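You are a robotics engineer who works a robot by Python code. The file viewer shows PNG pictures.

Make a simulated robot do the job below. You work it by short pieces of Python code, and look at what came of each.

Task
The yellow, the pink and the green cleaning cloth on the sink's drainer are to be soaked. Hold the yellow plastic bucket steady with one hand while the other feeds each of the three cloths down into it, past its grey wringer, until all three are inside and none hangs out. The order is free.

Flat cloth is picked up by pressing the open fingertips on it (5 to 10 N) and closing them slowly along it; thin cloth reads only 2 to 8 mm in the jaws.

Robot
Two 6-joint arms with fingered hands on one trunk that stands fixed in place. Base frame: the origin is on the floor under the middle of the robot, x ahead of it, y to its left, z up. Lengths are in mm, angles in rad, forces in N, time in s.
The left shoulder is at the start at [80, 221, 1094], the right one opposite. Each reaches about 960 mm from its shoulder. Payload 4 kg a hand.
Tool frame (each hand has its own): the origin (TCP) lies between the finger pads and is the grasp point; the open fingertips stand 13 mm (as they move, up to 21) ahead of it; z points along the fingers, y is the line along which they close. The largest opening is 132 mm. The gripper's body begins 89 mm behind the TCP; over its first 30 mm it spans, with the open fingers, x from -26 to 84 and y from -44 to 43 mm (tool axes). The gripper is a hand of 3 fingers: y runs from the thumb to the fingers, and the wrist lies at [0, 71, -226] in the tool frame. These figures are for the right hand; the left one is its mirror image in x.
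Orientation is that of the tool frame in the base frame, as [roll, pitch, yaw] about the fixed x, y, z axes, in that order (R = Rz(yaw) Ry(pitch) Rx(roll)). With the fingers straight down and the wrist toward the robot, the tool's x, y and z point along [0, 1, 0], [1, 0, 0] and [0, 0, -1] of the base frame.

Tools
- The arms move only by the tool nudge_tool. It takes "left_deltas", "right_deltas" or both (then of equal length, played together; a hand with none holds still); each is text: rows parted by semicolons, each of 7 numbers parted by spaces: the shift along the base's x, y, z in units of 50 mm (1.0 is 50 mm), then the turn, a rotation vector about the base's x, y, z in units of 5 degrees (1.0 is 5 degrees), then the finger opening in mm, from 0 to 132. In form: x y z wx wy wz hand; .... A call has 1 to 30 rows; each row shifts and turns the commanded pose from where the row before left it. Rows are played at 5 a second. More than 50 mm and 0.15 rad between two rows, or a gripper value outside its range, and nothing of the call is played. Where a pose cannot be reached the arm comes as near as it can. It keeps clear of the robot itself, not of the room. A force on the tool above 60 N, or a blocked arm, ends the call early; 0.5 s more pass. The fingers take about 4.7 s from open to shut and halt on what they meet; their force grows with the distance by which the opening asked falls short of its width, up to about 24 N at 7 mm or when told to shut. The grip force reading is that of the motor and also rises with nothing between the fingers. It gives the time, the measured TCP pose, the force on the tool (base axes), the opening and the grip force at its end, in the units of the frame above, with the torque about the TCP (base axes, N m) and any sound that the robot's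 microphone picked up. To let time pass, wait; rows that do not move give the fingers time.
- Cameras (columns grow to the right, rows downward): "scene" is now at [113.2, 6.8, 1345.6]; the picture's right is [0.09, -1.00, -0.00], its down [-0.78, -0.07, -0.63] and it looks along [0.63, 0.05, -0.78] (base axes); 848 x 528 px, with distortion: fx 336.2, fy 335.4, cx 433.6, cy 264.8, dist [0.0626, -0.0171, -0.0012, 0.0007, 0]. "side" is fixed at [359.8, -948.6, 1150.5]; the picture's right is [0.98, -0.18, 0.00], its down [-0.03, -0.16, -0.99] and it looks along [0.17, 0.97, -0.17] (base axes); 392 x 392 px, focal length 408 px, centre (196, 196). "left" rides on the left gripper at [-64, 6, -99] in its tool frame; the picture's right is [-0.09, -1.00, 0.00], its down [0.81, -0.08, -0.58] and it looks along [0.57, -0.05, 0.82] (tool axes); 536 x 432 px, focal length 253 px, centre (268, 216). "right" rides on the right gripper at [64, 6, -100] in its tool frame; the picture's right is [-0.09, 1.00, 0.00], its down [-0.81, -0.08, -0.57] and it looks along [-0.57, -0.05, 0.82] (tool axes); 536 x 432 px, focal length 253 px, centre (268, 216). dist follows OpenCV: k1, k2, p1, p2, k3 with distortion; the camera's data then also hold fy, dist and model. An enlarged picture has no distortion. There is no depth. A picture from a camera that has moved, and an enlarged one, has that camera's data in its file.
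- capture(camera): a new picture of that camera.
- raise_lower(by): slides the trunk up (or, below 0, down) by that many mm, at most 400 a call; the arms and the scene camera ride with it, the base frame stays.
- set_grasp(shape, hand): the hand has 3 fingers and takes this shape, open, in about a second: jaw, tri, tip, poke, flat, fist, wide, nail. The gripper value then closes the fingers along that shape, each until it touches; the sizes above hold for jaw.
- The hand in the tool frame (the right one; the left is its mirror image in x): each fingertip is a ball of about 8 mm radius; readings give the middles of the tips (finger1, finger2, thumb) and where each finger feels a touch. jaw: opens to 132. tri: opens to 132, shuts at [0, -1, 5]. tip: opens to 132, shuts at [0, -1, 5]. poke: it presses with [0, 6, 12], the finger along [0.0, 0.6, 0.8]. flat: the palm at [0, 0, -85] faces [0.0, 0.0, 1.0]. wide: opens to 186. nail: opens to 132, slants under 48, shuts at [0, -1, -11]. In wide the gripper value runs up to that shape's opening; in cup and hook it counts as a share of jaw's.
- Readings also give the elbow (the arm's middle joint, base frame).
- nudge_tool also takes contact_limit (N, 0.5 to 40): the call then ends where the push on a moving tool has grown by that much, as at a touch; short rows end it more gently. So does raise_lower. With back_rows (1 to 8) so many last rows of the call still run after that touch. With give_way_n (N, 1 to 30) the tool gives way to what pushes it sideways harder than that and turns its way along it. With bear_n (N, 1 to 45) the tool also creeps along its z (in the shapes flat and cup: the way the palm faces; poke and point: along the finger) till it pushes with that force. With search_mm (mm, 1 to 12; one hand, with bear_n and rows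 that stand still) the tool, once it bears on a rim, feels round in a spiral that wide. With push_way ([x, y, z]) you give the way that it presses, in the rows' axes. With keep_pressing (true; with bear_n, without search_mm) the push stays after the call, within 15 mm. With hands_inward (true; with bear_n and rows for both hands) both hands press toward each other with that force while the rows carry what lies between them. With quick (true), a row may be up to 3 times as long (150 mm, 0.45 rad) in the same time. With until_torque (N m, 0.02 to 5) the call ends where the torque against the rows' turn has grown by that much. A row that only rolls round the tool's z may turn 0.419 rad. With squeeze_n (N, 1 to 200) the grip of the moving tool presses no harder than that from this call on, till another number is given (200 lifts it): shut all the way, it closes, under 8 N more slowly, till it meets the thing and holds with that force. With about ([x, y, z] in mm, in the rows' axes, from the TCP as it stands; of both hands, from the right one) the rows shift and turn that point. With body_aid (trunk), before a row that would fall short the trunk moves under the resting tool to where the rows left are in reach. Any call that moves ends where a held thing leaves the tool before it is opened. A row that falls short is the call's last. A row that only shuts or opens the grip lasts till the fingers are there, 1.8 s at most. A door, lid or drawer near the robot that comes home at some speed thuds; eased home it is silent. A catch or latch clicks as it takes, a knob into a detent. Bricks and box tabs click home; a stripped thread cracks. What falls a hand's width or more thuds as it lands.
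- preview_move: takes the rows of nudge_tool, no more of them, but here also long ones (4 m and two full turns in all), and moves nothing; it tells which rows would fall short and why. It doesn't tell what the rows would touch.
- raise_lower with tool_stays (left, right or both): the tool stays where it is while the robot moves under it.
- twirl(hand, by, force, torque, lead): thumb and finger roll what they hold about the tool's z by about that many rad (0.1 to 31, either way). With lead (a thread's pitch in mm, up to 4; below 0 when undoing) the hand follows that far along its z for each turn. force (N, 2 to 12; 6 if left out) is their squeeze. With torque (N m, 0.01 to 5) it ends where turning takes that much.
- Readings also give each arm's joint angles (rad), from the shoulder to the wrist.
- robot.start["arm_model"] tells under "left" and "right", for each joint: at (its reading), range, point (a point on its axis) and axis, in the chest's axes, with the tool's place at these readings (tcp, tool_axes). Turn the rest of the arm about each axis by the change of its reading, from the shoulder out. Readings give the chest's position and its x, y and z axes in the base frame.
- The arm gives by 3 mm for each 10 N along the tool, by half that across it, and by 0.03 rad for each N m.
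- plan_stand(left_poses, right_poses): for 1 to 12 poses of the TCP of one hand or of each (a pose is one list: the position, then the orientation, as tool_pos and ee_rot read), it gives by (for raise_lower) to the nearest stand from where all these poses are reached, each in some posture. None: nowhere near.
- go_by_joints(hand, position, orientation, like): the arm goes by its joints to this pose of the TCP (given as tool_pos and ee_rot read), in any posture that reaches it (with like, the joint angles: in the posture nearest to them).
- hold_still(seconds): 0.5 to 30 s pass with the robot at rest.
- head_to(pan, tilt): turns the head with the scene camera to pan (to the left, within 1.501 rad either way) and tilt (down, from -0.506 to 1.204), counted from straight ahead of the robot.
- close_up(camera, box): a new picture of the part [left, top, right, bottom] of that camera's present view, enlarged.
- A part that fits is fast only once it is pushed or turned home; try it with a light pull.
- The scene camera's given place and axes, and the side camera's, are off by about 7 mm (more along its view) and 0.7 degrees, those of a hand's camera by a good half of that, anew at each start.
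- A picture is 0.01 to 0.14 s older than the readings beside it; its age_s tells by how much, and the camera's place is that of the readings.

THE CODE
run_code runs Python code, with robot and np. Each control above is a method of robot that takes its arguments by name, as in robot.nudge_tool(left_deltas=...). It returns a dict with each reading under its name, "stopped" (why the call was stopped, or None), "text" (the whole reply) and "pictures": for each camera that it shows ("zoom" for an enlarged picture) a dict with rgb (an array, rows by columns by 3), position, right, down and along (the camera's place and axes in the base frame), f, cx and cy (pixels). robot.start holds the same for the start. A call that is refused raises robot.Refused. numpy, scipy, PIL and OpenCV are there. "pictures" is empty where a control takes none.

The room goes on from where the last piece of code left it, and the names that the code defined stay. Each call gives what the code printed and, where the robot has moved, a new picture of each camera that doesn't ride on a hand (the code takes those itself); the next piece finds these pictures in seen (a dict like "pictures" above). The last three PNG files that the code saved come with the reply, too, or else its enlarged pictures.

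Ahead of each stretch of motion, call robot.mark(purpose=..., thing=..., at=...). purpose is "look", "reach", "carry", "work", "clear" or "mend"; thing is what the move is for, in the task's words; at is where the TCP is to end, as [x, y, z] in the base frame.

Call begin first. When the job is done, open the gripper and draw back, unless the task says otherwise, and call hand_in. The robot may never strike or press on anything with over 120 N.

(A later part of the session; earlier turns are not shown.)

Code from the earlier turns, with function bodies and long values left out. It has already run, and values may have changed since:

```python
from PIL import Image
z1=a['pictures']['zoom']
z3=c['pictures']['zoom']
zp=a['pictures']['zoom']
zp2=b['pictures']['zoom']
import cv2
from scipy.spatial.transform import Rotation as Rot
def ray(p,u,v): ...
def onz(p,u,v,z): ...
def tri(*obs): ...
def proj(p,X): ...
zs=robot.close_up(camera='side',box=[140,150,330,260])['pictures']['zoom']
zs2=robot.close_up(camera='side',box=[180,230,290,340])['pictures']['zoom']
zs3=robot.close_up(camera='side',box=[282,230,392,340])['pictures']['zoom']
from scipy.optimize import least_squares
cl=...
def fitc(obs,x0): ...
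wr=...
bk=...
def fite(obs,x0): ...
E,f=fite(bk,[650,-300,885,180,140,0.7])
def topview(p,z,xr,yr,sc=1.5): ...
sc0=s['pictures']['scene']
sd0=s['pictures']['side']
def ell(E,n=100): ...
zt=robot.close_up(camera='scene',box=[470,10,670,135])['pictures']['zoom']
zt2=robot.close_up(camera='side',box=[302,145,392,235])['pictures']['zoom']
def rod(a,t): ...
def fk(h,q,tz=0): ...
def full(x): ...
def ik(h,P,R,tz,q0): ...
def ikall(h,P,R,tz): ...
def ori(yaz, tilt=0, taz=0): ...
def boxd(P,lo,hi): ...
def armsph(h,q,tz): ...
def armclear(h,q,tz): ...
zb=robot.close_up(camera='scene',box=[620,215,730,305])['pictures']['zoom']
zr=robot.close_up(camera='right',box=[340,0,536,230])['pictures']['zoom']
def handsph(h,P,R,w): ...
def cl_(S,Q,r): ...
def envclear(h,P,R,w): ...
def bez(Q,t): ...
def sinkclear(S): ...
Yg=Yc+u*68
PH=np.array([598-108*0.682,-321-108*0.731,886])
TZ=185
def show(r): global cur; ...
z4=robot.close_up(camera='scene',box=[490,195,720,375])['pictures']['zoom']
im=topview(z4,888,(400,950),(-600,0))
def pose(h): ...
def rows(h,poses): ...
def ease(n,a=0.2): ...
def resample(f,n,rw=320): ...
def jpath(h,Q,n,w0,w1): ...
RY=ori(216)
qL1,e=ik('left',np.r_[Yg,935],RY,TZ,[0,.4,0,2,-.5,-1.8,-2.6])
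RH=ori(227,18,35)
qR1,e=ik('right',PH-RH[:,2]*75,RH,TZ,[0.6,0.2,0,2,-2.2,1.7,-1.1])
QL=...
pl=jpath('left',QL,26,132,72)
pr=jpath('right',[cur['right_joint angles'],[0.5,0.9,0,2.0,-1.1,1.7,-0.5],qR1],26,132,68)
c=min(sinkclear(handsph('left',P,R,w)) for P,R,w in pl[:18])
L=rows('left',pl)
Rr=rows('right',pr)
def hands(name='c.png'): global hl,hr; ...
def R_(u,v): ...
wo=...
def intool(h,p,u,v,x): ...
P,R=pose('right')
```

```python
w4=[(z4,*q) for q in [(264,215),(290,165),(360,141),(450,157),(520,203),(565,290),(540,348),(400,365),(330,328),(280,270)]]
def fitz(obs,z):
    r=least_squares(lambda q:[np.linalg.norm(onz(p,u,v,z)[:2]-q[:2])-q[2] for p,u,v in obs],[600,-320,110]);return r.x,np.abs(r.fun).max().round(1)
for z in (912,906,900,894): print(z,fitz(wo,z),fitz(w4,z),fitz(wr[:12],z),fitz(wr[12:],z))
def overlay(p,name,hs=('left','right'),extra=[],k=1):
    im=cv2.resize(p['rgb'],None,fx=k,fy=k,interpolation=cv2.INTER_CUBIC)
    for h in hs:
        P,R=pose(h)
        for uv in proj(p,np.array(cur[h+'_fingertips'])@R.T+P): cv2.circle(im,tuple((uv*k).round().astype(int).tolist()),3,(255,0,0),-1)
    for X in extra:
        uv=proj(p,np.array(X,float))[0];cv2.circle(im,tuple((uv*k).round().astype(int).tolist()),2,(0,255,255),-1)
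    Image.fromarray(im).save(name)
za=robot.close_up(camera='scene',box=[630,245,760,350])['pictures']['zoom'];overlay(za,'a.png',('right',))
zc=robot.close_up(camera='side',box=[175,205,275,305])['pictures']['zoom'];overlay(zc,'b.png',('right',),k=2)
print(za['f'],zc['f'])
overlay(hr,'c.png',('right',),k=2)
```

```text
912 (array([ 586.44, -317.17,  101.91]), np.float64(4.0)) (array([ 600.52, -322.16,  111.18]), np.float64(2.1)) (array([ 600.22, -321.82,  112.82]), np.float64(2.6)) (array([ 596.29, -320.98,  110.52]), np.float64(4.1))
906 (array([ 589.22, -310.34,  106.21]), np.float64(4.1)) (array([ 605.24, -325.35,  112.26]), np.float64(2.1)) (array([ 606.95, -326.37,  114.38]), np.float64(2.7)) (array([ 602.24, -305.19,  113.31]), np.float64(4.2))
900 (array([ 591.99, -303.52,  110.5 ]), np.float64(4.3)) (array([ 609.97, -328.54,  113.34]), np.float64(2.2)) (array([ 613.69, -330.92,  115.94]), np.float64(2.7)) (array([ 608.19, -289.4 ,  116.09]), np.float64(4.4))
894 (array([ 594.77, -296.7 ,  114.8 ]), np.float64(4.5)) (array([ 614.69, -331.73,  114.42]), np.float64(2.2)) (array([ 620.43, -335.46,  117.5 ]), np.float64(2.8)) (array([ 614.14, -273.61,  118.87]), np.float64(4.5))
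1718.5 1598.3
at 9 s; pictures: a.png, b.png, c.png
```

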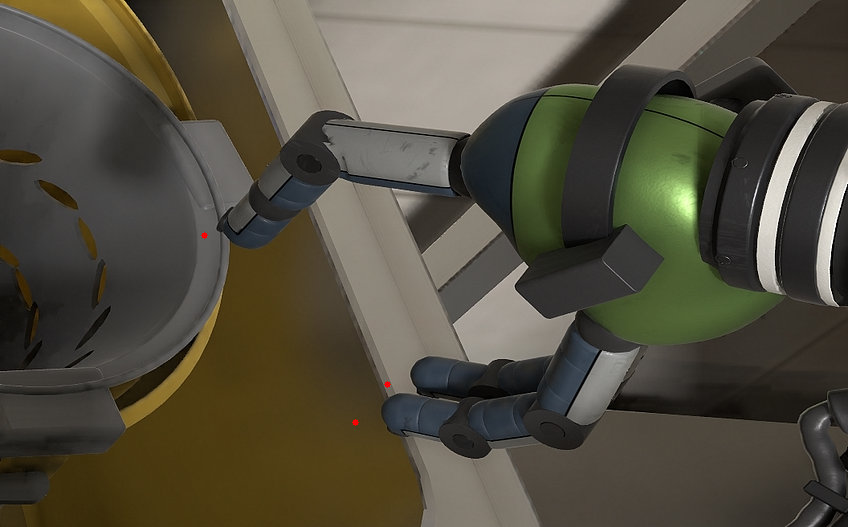

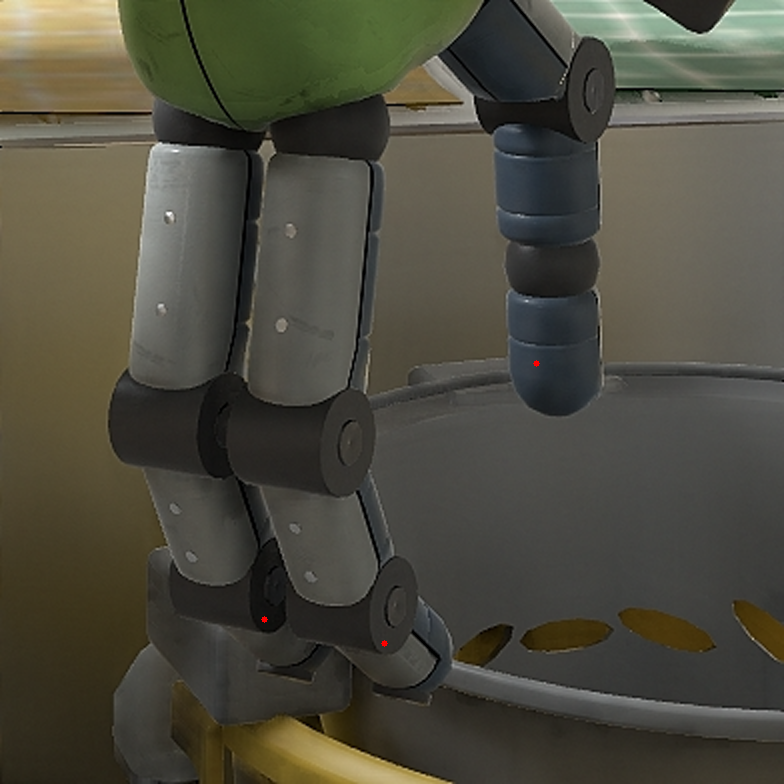

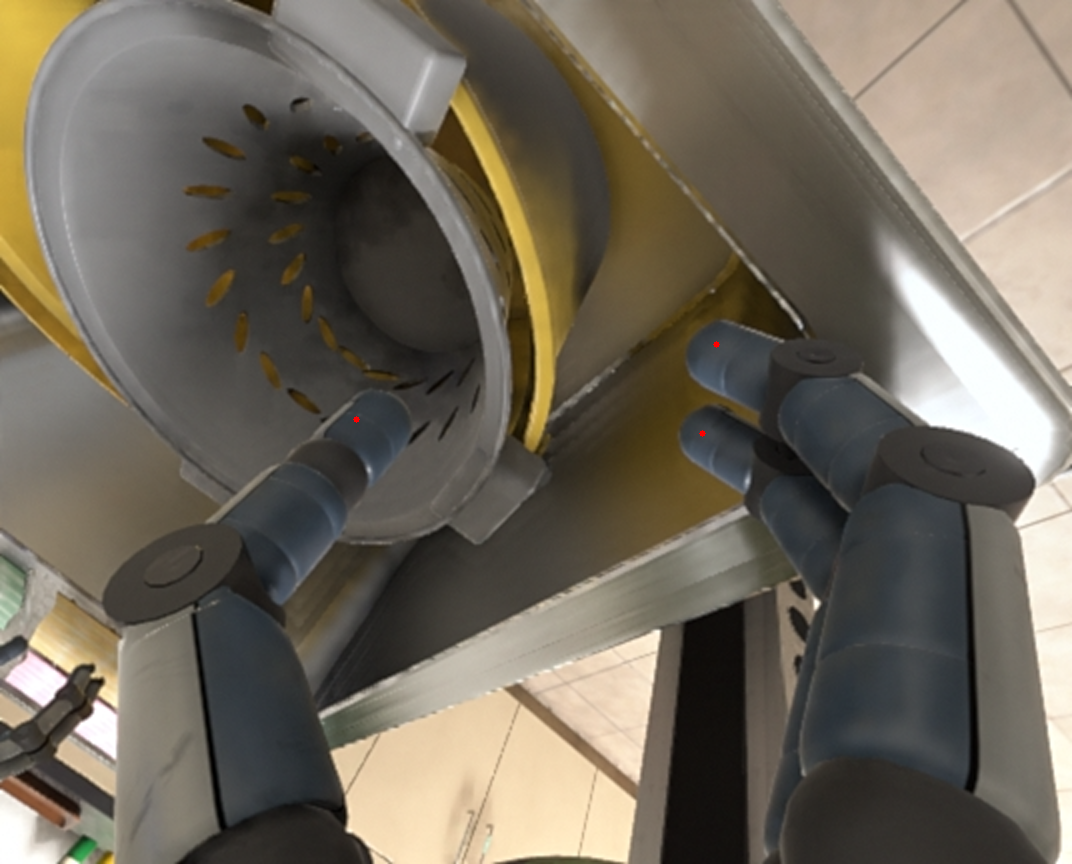

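```python
def corr(p,e):
    M=np.stack([p['right'],p['down'],p['along']],1);M2=M@Rot.from_rotvec(e[3:]*0.001).as_matrix()
    q=dict(p);q['position']=np.array(p['position'])+M@e[:3];q['right'],q['down'],q['along']=M2.T;return q
def tips(h):
    P,R=pose(h);return np.array(cur[h+'_fingertips'])@R.T+P
tR=tips('right');tL=tips('left')
hr1,hl1=hr,hl
cam={id(x):0 for x in (sc0,z1,z3,z4,za,zp,zt,zb)};cam.update({id(x):1 for x in (sd0,zs,zs2,zs3,zp2,zt2,zc)});cam[id(hr1)]=2;cam[id(zr)]=2;cam[id(hl1)]=3
known=[((za,402,414),tR[0]),((za,430,376),tR[1]),((za,242,229),tR[2]),((zc,555/2,372/2),tR[2]),((zc,408/2,652/2),tR[0]),
 ((hr1,722/2,353/2),tR[0]),((hr1,708/2,432/2),tR[1]),((hr1,379/2,421/2),tR[2]),
 ((hl1,261/1.5,256/1.5),tL[0]),((hl1,270/1.5,318/1.5),tL[1]),((hl1,538/1.5,310/1.5),tL[2])]
kk=392/527
pairs=[[(z3,*a),(zs,b[0]/3,b[1]/3)] for v in cl.values() for a,b in v]
pairs[2].append((hl1,412/1.5,366/1.5));pairs[10].append((hl1,483/1.5,381/1.5))
pairs+=[[(zp,402,160),(zp2,455/2,360/2)],[(zp,569,247),(zp2,503/2,457/2)],[(zt,197,400),(zt2,(1054-848)*kk,329*kk)],[(zt,566,412),(zt2,(1338-848)*kk,428*kk)],[(zt,218,82),(zt2,(1325-848)*kk,68*kk)]]
wall=wo+w4+wr
bk4=bk[:8]+bk[12:17]+[(z4,*q) for q in [(200,165),(215,105),(260,60),(320,49),(400,66),(470,113),(520,170)]]
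def perp(o,d,X): 
    v=X-o;return (v-d*(v@d))/max(1,np.linalg.norm(v)/600)
def res(x):
    es=x[:24].reshape(4,6);Wc=x[24:28];Ec=x[28:34];C={};out=[]
    def cc(p):
        if id(p) not in C: C[id(p)]=corr(p,es[cam[id(p)]])
        return C[id(p)]
    for (p,u,v),X in known: out+=list(perp(*ray(cc(p),u,v),X)/1.2)
    for ob in pairs:
        rs=[ray(cc(p),u,v) for p,u,v in ob];A=sum(np.eye(3)-np.outer(d,d) for o,d in rs);b=sum((np.eye(3)-np.outer(d,d))@o for o,d in rs);X=np.linalg.solve(A,b)
        for o,d in rs: out+=list(perp(o,d,X))
    for p,u,v in wall: out.append((np.linalg.norm(onz(cc(p),u,v,Wc[2])[:2]-Wc[:2])-Wc[3])/(5 if cam[id(p)]==1 else 2))
    c,s_=np.cos(Ec[5]),np.sin(Ec[5])
    for p,u,v in bk4:
        d=onz(cc(p),u,v,Ec[2])[:2]-Ec[:2];a=c*d[0]+s_*d[1];b=-s_*d[0]+c*d[1];rr=np.hypot(a/Ec[3],b/Ec[4]);out.append((rr-1)*np.hypot(a,b)/rr/(5 if cam[id(p)]==1 else 2))
    out.append((Ec[3]-188)/3)
    sg=np.array([[5,5,9,8,8,8]]*2+[[3,3,4,5,5,5]]*2)
    return np.r_[out,(es/sg).ravel()]
r=least_squares(res,np.r_[np.zeros(24),598,-315,906,112,662,-305,884,188,138,0.05]);ES=r.x[:24].reshape(4,6)
print(ES,r.x[24:28],r.x[28:],r.cost,np.abs(r.fun).max())
WC=r.x[24:28];EC=r.x[28:]
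for ob in pairs: print(tri(*[(corr(p,ES[cam[id(p)]]),u,v) for p,u,v in ob]))
H=corr(hr1,ES[2])
for uv in [(525,215),(548,300),(555,380)]:
    p=onz(H,uv[0]/2,uv[1]/2,EC[2]-6);d=p[:2]-WC[:2];print('rim outer',p,np.linalg.norm(d).round(1),round(np.degrees(np.arctan2(d[1],d[0]))%360))
print([onz(H,(u-804)/1.5,v/1.5,898) for u,v in [(1300,125),(1400,235),(1200,455),(1340,388)]])
```

```text
[[-7.06 -1.65  2.44 -8.11 -8.5   0.32]
 [-3.12 -2.64  1.01 -2.31 -1.39 -2.  ]
 [-2.64 -0.71 -6.96 -2.02 -6.94 -1.13]
 [-0.83  0.75 -0.52  0.12 -0.85  0.52]] [ 596.15 -306.57  908.47  110.57] [ 657.04 -295.48  884.8   187.68  138.65    0.09] 137.63080092311017 7.742612578293073
(array([462.1, 388.5, 898.5]), [0.7, 0.7])
(array([679.9, 373.7, 895.4]), [0.1, 0.1])
(array([660.9, 152.8, 897.1]), [0.6, 0.5, 0.4])
(array([444.7, 169.2, 897.4]), [0.0, 0.0])
(array([487.4, 643.5, 896.4]), [0.1, 0.1])
(array([705.1, 620.4, 894.7]), [0.3, 0.3])
(array([677.3, 398.7, 895.9]), [0.7, 0.7])
(array([463.2, 425.8, 895.1]), [0.3, 0.3])
(array([712.3, 387.9, 896.2]), [0.1, 0.1])
(array([933.4, 373.5, 893.5]), [0.5, 0.5])
(array([693.6, 168.2, 897.2]), [0.7, 1.0, 0.8])
(array([915.8, 190.2, 918.9]), [0.7, 0.7])
(array([910.2, 155.3, 904.8]), [0.3, 0.3])
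(array([839.8, -89.7, 983.4]), [0.2, 0.2])
(array([ 840.3, -268.7,  983.7]), [0.2, 0.2])
(array([ 950.7,  -87.9, 1085.5]), [0.3, 0.3])
rim outer [ 549.72 -413.61  878.8 ] 116.7 247
rim outer [ 523.17 -397.26  878.8 ] 116.4 231
rim outer [ 498.12 -374.42  878.8 ] 119.2 215
[array([ 526.53, -459.  ,  898.  ]), array([ 468.6 , -460.36,  898.  ]), array([ 419.67, -276.67,  898.  ]), array([ 418.38, -392.94,  898.  ])]
at 9 s; pictures: none, as the robot has not moved
```

```python
RIM=ell([657,-295.5,882,185,136,0.09],200);WR=ell([596,-306.6,906,108,108,0],150)
SP=np.array([[x+1,y,z-4] for y in(-89,-269) for x,z in [(838,992),(838,1005),(843,1018),(855,1026),(875,1029),(900,1030),(925,1020),(947,1010),(947,1050),(947,1080),(920,1080)]],float)
def gp(c,o,d=70):
    c=np.array(c,float);o=np.array(o,float);return c+d*(o-c)/np.linalg.norm(o-c)
Yg=gp((661,153),(462,388.5));PH=np.array([524.4,-383.4,887])
def line(h,P,R,w,n,a=0.3):
    p0,R0=pose(h);rv=Rot.from_matrix(R@R0.T).as_rotvec()
    return [(p0+(np.array(P)-p0)*t,Rot.from_rotvec(rv*t).as_matrix()@R0,w) for t in ease(n,a)]
robot.mark(purpose='reach',thing='yellow plastic bucket',at=PH.tolist())
show(robot.nudge_tool(right_deltas=rows('right',line('right',PH,RH,56,8)),left_deltas=rows('left',line('left',np.r_[Yg,918],RY,72,8)),contact_limit=5))
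hands()
```

```text
right 8 rows, max step [13.19  0.  ]
left 8 rows, max step [3.73 0.  ]
stopped None t 13.1 chest [2.6, -0.6, 1279.8]
left [617.2, 206.5, 917.9] [3.141, 0.0, -0.945] F [-0.7, 0.0, -0.5] w 71.4 g 0.1 q [-0.115, 0.436, 0.0, 1.829, -0.454, -1.696, -2.588]
right [525.2, -386.1, 887.0] [-2.832, -0.063, -0.764] F [0.6, 0.5, -0.3] w 55.9 g 0.0 q [0.642, 0.22, 0.0, 1.946, -2.124, 1.756, -1.061]
left joints allow a turn about the tool's z of [0.349, -0.698]
right joints allow a turn about the tool's z of [1.222, -0.349]
at 13 s; pictures: scene, side, c.png
```

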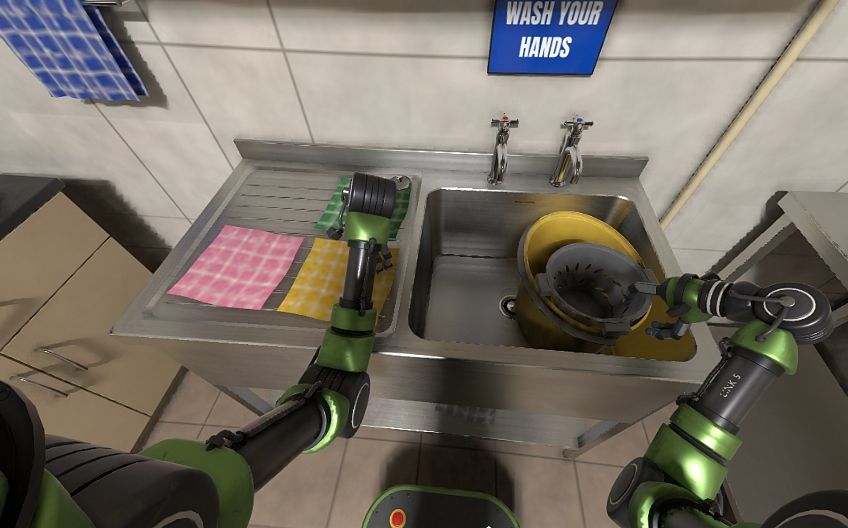

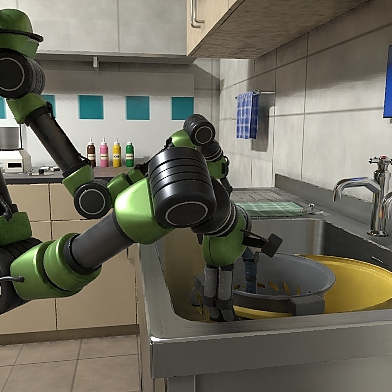

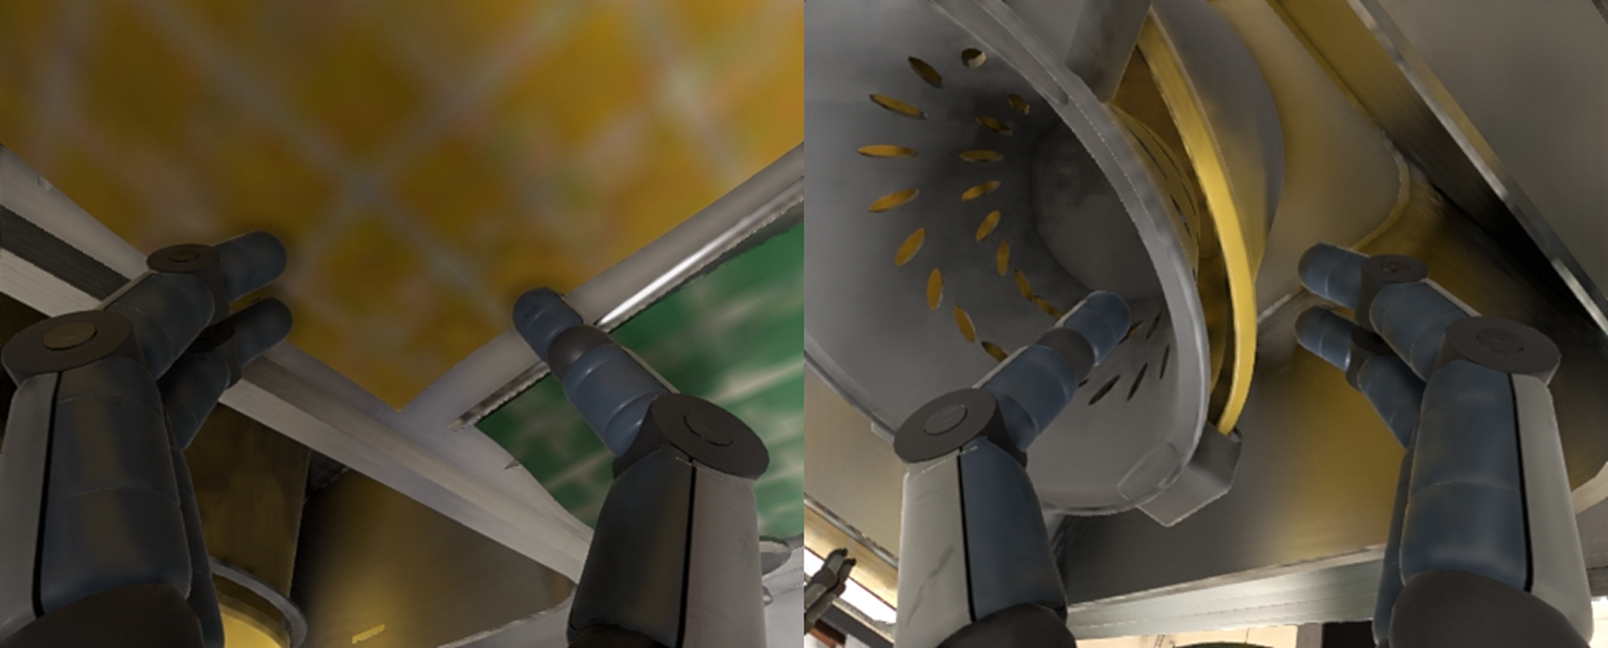

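```python
def still(ws): return '; '.join('0 0 0 0 0 0 %.1f'%w for w in ws)
robot.mark(purpose='work',thing='hold the yellow plastic bucket steady',at=PH.tolist())
show(robot.nudge_tool(right_deltas=still([0]),squeeze_n=12))
print(cur['right_fingertips'],cur['right_moment'])
hands()
z5=robot.close_up(camera='scene',box=[490,195,720,375])['pictures']['zoom'];Image.fromarray(z5['rgb']).save('a.png')
```

```text
stopped None t 15.7 chest [2.8, -0.3, 1279.8]
left [617.2, 206.7, 917.9] [3.141, -0.001, -0.945] F [-0.6, 0.1, 0.1] w 71.4 g 0.1 q [-0.115, 0.436, 0.0, 1.829, -0.454, -1.696, -2.588]
right [525.4, -385.7, 886.8] [-2.834, -0.063, -0.756] F [0.5, 2.2, 0.1] w 22.9 g 11.8 q [0.642, 0.222, 0.0, 1.941, -2.124, 1.761, -1.065]
left_mean force [0.06, -0.09, -0.01]
right_mean force [0.05, 0.35, -0.01]
right_touch [[12.4, 12.6, 6.3], [-11.2, 11.7, 6.1], [1.1, -13.6, 3.4]]
right joints allow a turn about the tool's z of [1.222, -0.349]
[[12.1, 18.7, 5.1], [-11.3, 18.7, 5.8], [0.2, -20.5, 4.5]] [-0.01, 0.05, -0.01]
at 16 s; pictures: scene, side, c.png, a.png
```

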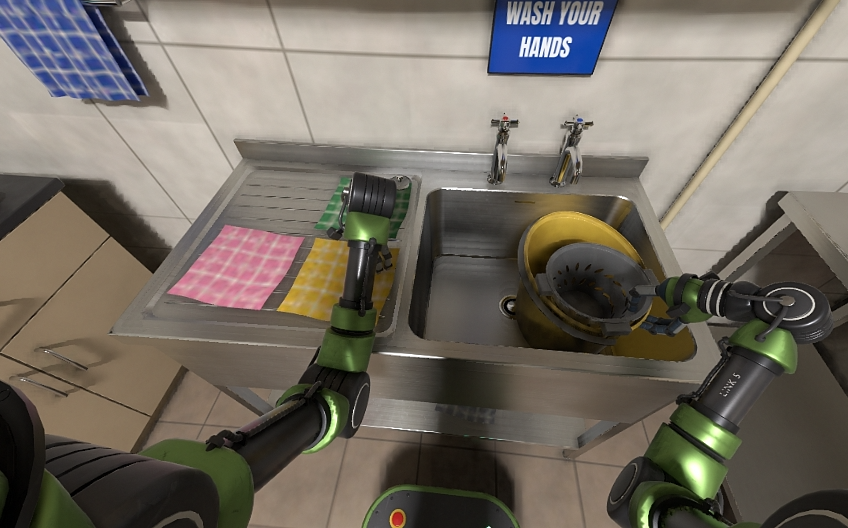

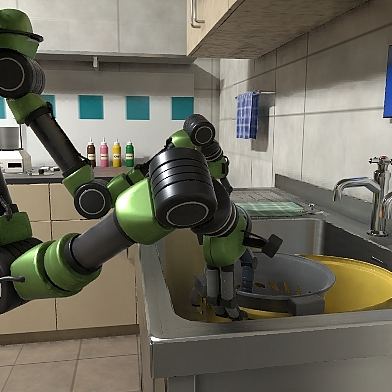

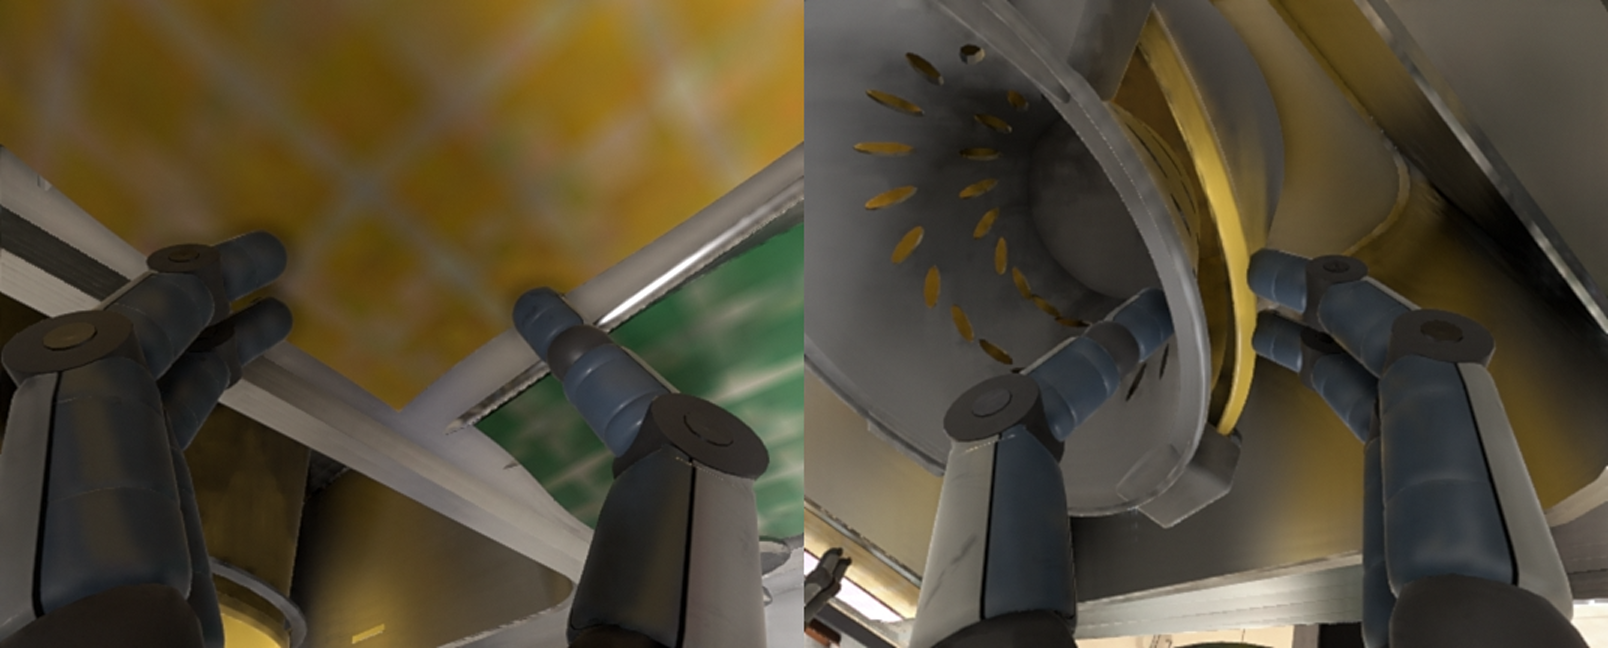

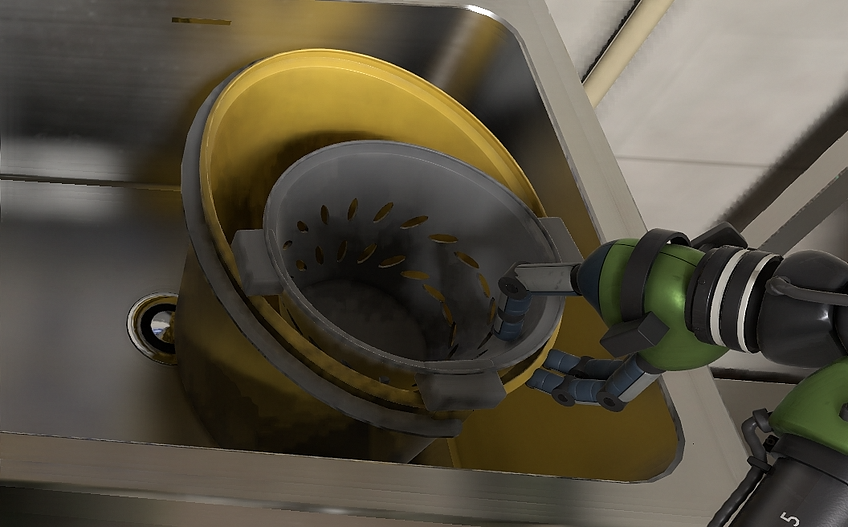

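```python
robot.mark(purpose='reach',thing='yellow cleaning cloth',at=[617,206,908])
show(robot.nudge_tool(left_deltas='; '.join(['0 0 -0.05 0 0 0 72']*8),contact_limit=3))
print(cur.get('left_touch'))
if cur['stopped']:
    robot.mark(purpose='work',thing='pinch up the yellow cleaning cloth',at=cur['left_tool_pos'])
    show(robot.nudge_tool(left_deltas=still([72,72]+list(np.linspace(68,0,17))+[0,0]),bear_n=7,squeeze_n=200))
hands()
```

```text
stopped stopped in row 5 (left hand): the force on the tool changed by as much as was asked; the commanded pose now lies on the row's line, as far along as the tool got t 17.3 chest [2.6, -0.4, 1279.7]
left [617.4, 207.1, 909.5] [3.139, -0.001, -0.945] F [0.3, -0.6, 1.6] w 71.3 g 0.0 q [-0.113, 0.428, 0.0, 1.819, -0.45, -1.679, -2.581]
right [525.3, -386.1, 886.8] [-2.836, -0.065, -0.755] F [-0.5, 1.5, -0.2] w 22.9 g 11.7 q [0.642, 0.223, 0.0, 1.939, -2.124, 1.763, -1.065]
right_touch [[12.5, 13.0, 5.9], [-10.9, 11.9, 6.1], [0.7, -12.6, 3.4]]
left joints allow a turn about the tool's z of [0.349, -0.698]
stopped in row 5 (left hand) the force on the tool changed by as much as was asked; the commanded pose now lies on the row's line, as far along as the tool got
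None
stopped stopped in row 7 (left hand): the held thing left the tool; the commanded pose is now the measured one t 20.4 chest [2.2, 0.3, 1279.9]
left [617.7, 207.5, 909.5] [3.141, -0.003, -0.943] F [1.0, 1.1, 8.4] w 52.5 g 0.0 q [-0.112, 0.428, 0.0, 1.817, -0.449, -1.676, -2.58]
right [525.2, -386.0, 886.8] [-2.835, -0.062, -0.754] F [0.6, 0.2, -0.4] w 23.0 g 12.2 q [0.641, 0.223, 0.0, 1.939, -2.124, 1.761, -1.066]
left_mean force [-0.14, -0.21, 5.65]
right_mean force [0.81, 1.02, 0.16]
right_touch [[12.4, 12.9, 5.4], [-10.7, 11.6, 5.7], [0.3, -13.0, 3.6]]
left joints allow a turn about the tool's z of [0.349, -0.698]
stopped in row 7 (left hand) the held thing left the tool; the commanded pose is now the measured one
at 20 s; pictures: scene, side, c.png
```

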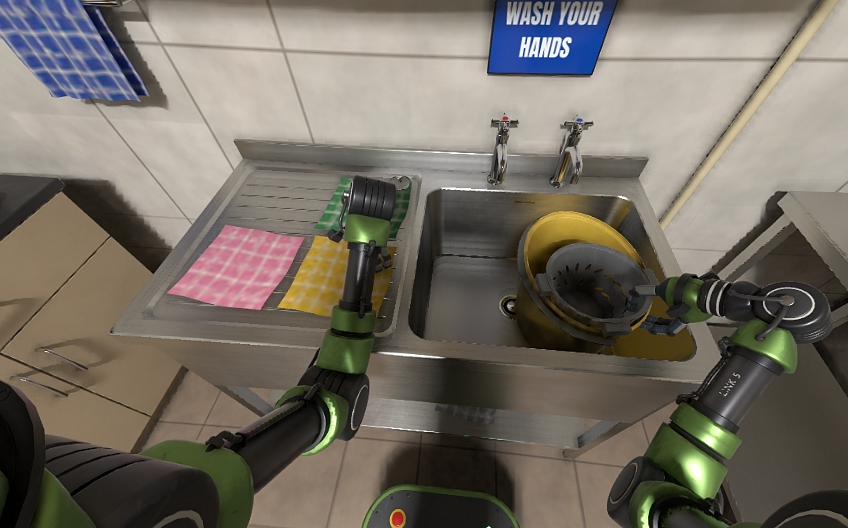

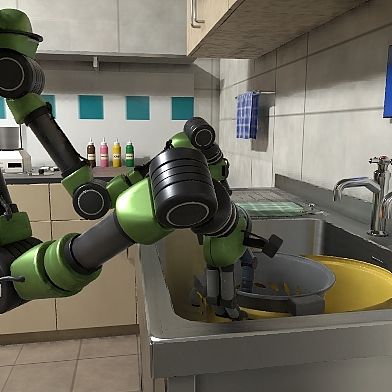

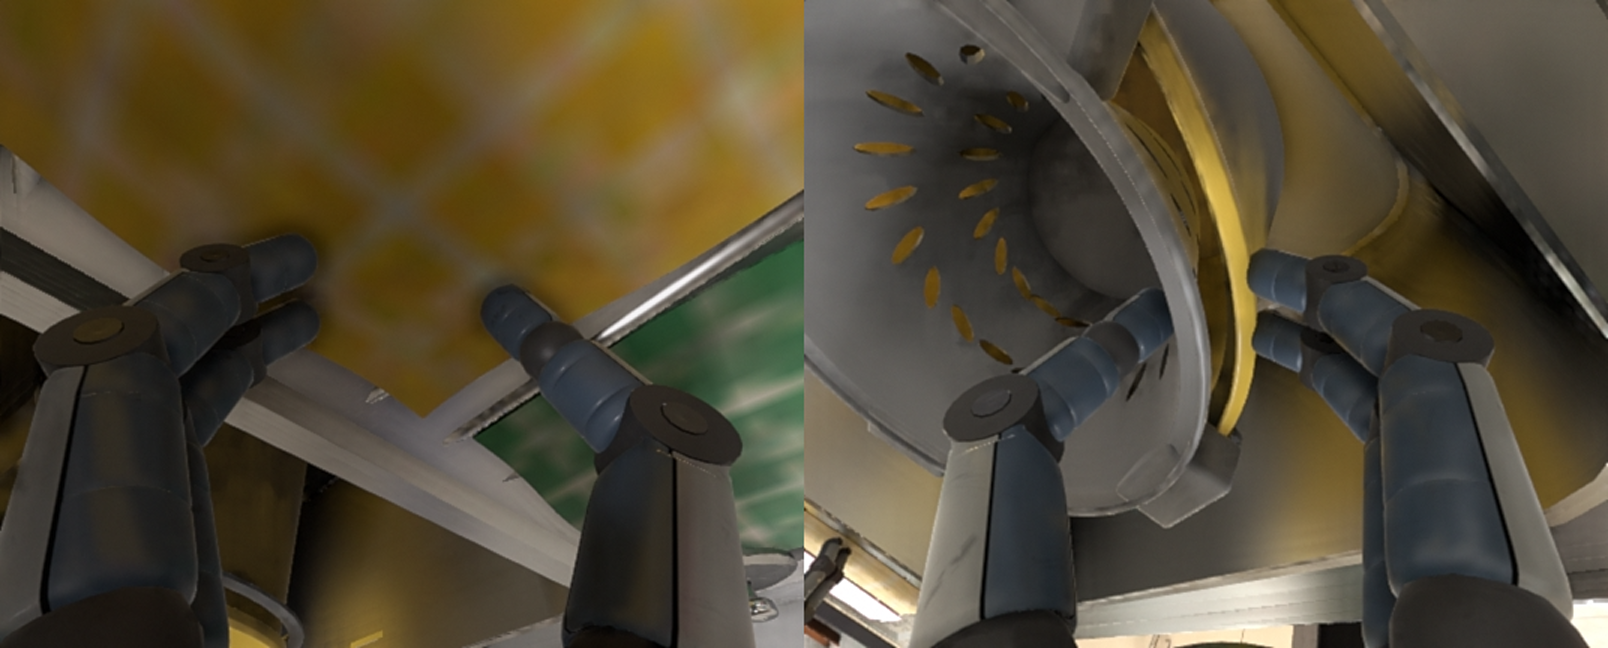

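```python
def bal(h='left'):
    P,R=pose(h);F=R.T@np.array(cur[h+'_wrist_force']);M=R.T@np.array(cur[h+'_moment'])
    print('tool F',F,'M',M,'centre of push x,y',np.round([-M[1]/F[2]*1000,M[0]/F[2]*1000],1),'tips z',tips(h)[:,2],cur[h+'_fingertips'])
bal()
z6=robot.close_up(camera='scene',box=[260,160,440,335])['pictures']['zoom'];Image.fromarray(z6['rgb']).save('a.png')
```

```text
tool F [-0.28 -1.45 -8.4 ] M [-0.14  0.07  0.02] centre of push x,y [ 8.6 16.5] tips z [903.88 904.55 906.08] [[-12.1, 35.4, 5.6], [11.3, 34.9, 5.0], [0.3, -34.5, 3.4]]
at 21 s; pictures: a.png
```

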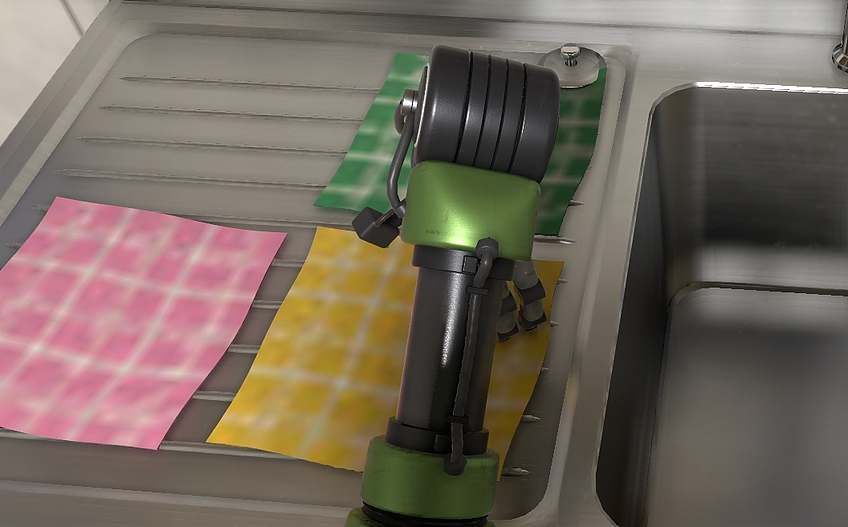

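```python
P,R=pose('left');rv=np.degrees(R[:,0]*-0.014)/5
first='0 0 0 %.4f %.4f %.4f 52; '%tuple(rv)
show(robot.nudge_tool(left_deltas=first+still([52,52]+list(np.linspace(48,0,13))+[0,0]),bear_n=9))
bal();hands()
z6=robot.close_up(camera='scene',box=[260,160,440,335])['pictures']['zoom'];Image.fromarray(z6['rgb']).save('a.png')
```

```text
stopped None t 28.0 chest [1.7, -0.1, 1279.8]
left [617.2, 206.7, 905.5] [3.129, 0.001, -0.943] F [-1.2, -0.5, 9.1] w 4.1 g 23.9 q [-0.11, 0.428, 0.0, 1.805, -0.442, -1.676, -2.578]
right [524.5, -386.7, 885.6] [-2.835, -0.062, -0.754] F [0.7, 0.5, -0.4] w 23.2 g 12.1 q [0.641, 0.223, 0.0, 1.937, -2.124, 1.761, -1.066]
left_mean force [-0.35, -0.13, 8.32]
right_mean force [0.92, 1.17, -0.08]
right_touch [[11.7, 11.8, 5.2], [-10.4, 12.1, 7.0], [1.4, -14.1, 4.0]]
left joints allow a turn about the tool's z of [0.349, -0.698]
tool F [-0.31  1.38 -9.08] M [-0.   -0.05 -0.02] centre of push x,y [-5.5  0.1] tips z [903.75 903.02 905.97] [[-12.5, 3.0, 1.8], [12.2, 2.8, 2.5], [-0.2, -2.2, -0.5]]
at 28 s; pictures: scene, side, c.png, a.png
```

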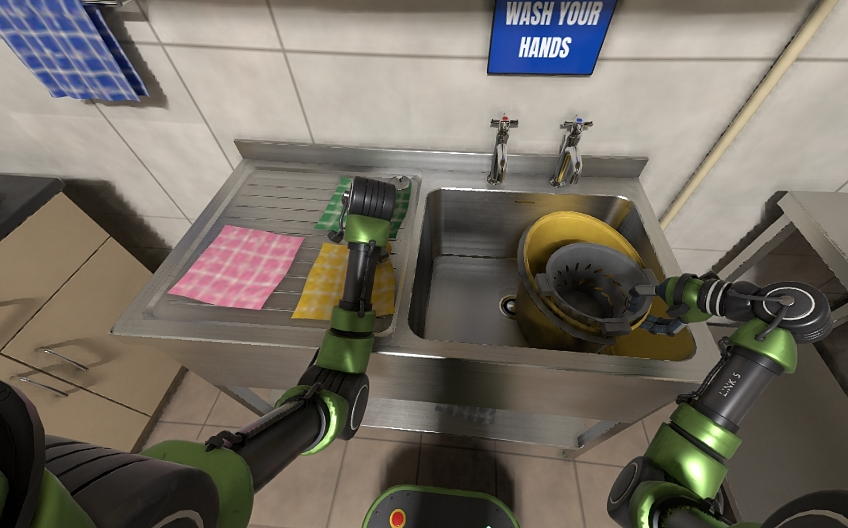

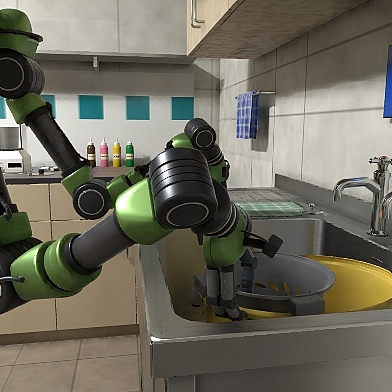

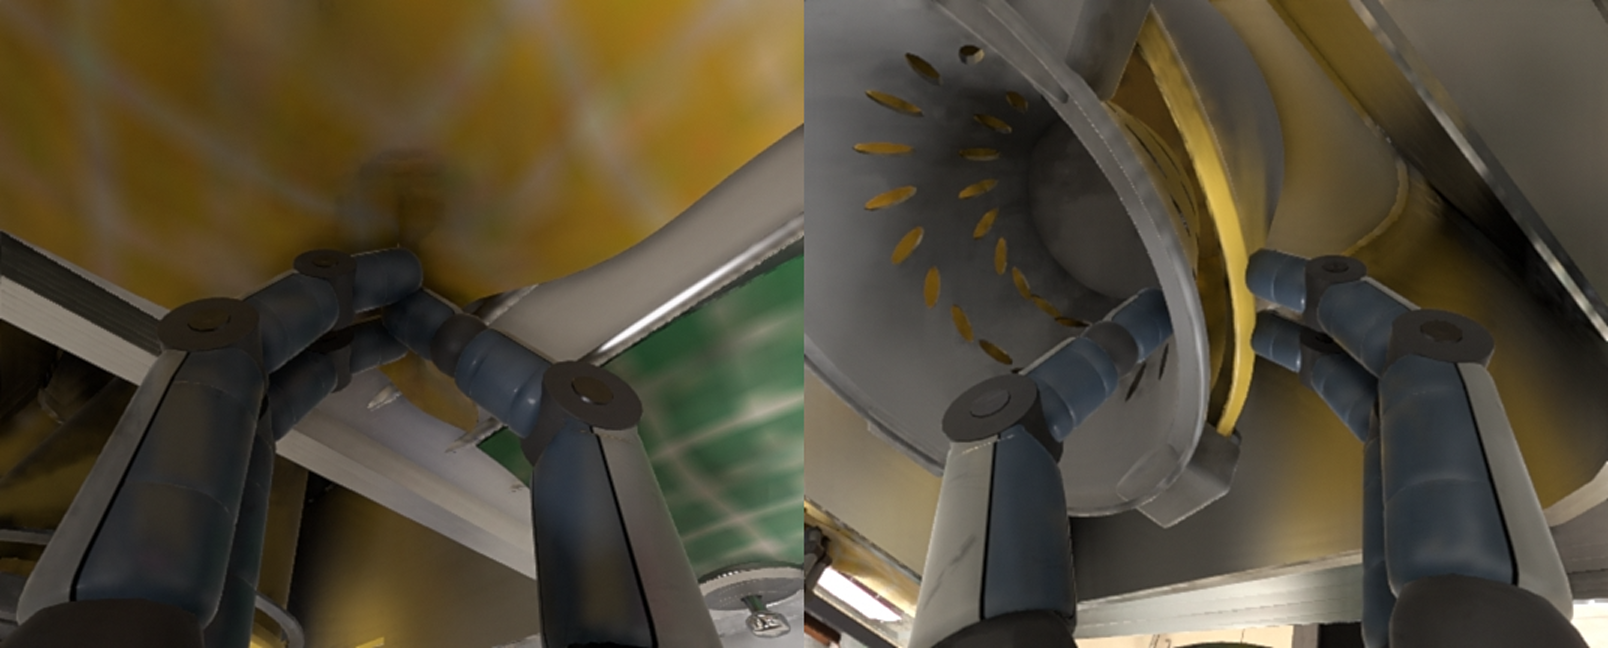

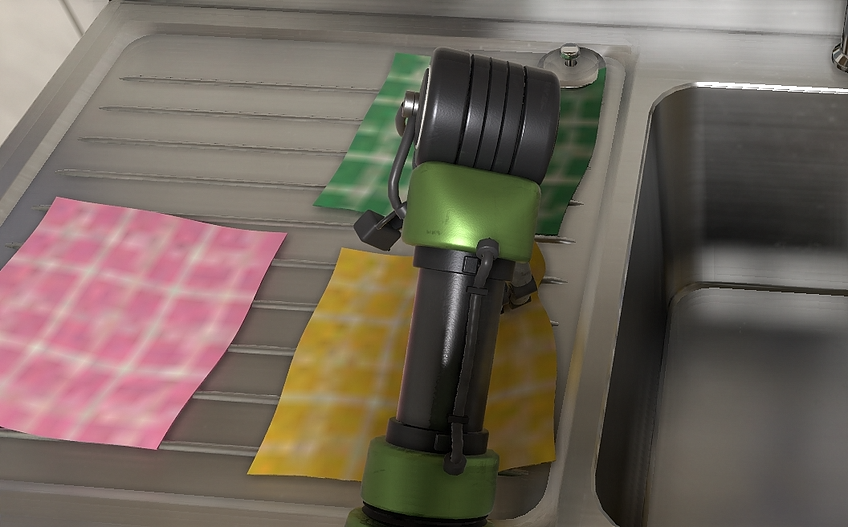

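```python
def cpath(h,pts,R1,n,w,rpow=1,a=0.2):
    p0,R0=pose(h);rv=Rot.from_matrix(R1@R0.T).as_rotvec()
    f=lambda t:(bez([p0]+list(pts),t),Rot.from_rotvec(rv*t**rpow).as_matrix()@R0)
    return [(*f(t),w) for t in resample(f,n)]
def check(h,ps,every=2):
    q=np.array(cur[h+'_joint angles']);tz=cur['chest position'][2]-1094.4
    for i,(P,R,w) in enumerate(ps):
        q,e=ik(h,P,R,tz,q)
        if i%every==0 or i==len(ps)-1: print(i,P.round(),q,round(e,1),'arm',round(sinkclear(armsph(h,q,tz))),round(armclear(h,q,tz)[1]),'hand',envclear(h,P,R,w))
ps=cpath('left',[(617,215,1050),(630,170,1150),(680,20,1175)],ori(196,24,-30),14,0,1.3)
check('left',ps)
robot.mark(purpose='carry',thing='yellow cleaning cloth',at=[775,-280,885])
show(robot.nudge_tool(left_deltas=rows('left',ps)))
hands()
def zooms(b1=None,b2=None):
    global zA,zB
    P,R=pose('left');out=[]
    for c,b,hw,hh in (('scene',b1,130,81),('side',b2,75,75)):
        p=robot.capture(camera=c)['pictures'][c]
        if b is None:
            u,v=proj(p,P-[0,0,110])[0];H_,W_=p['rgb'].shape[:2];u=np.clip(u,hw,W_-hw);v=np.clip(v,hh,H_-hh);b=[int(u-hw),int(v-hh),int(u+hw),int(v+hh)]
        out.append(corr(robot.close_up(camera=c,box=b)['pictures']['zoom'],ES[0 if c=='scene' else 1]))
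    zA,zB=out
    Image.fromarray(zA['rgb']).save('a.png');Image.fromarray(zB['rgb']).resize((784,784),Image.LANCZOS).save('b.png')
zooms()
```

```text
0 [617. 207. 914.] [-0.11  0.44  0.    1.81 -0.44 -1.69 -2.59] 0.0 arm 30 316 hand [334. 365. 316.]
2 [618. 207. 966.] [-0.11  0.5   0.    1.88 -0.43 -1.78 -2.65] 0.0 arm 37 271 hand [346. 376. 326.]
4 [ 622.  197. 1029.] [-0.11  0.59  0.    1.95 -0.4  -1.86 -2.7 ] 0.0 arm 48 223 hand [355. 384. 325.]
6 [ 630.  172. 1087.] [-0.14  0.69  0.    1.98 -0.37 -1.9  -2.72] 0.0 arm 58 186 hand [359. 383. 310.]
8 [ 644.  130. 1132.] [-0.21  0.78  0.    1.96 -0.35 -1.89 -2.71] 0.0 arm 77 161 hand [353. 371. 286.]
10 [ 661.   76. 1161.] [-0.29  0.83  0.    1.91 -0.35 -1.82 -2.67] 0.0 arm 93 146 hand [336. 350. 255.]
12 [ 677.   28. 1174.] [-0.36  0.86  0.    1.85 -0.36 -1.73 -2.63] 0.0 arm 102 139 hand [320. 330. 229.]
13 [ 680.   20. 1175.] [-0.37  0.87  0.    1.84 -0.36 -1.71 -2.62] 0.0 arm 104 138 hand [317. 326. 225.]
left 14 rows, max step [31.83  0.06]
stopped stopped in row 12 (left hand): the held thing left the tool; the commanded pose is now the measured one t 30.8 chest [4.4, -2.9, 1279.6]
left [666.3, 59.9, 1161.1] [-2.896, -0.261, -1.276] F [0.2, 0.4, 0.3] w 0.1 g 6.8 q [-0.314, 0.84, 0.0, 1.904, -0.353, -1.799, -2.658]
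right [524.7, -386.7, 885.5] [-2.835, -0.062, -0.754] F [0.4, -0.1, -0.3] w 23.5 g 12.2 q [0.642, 0.223, 0.0, 1.941, -2.122, 1.763, -1.065]
right_touch [[12.1, 12.7, 6.4], [-11.2, 12.0, 6.0], [1.0, -14.0, 3.7]]
left joints allow a turn about the tool's z of [0.349, -0.524]
stopped in row 12 (left hand) the held thing left the tool; the commanded pose is now the measured one
at 31 s; pictures: scene, side, c.png, a.png, b.png
```

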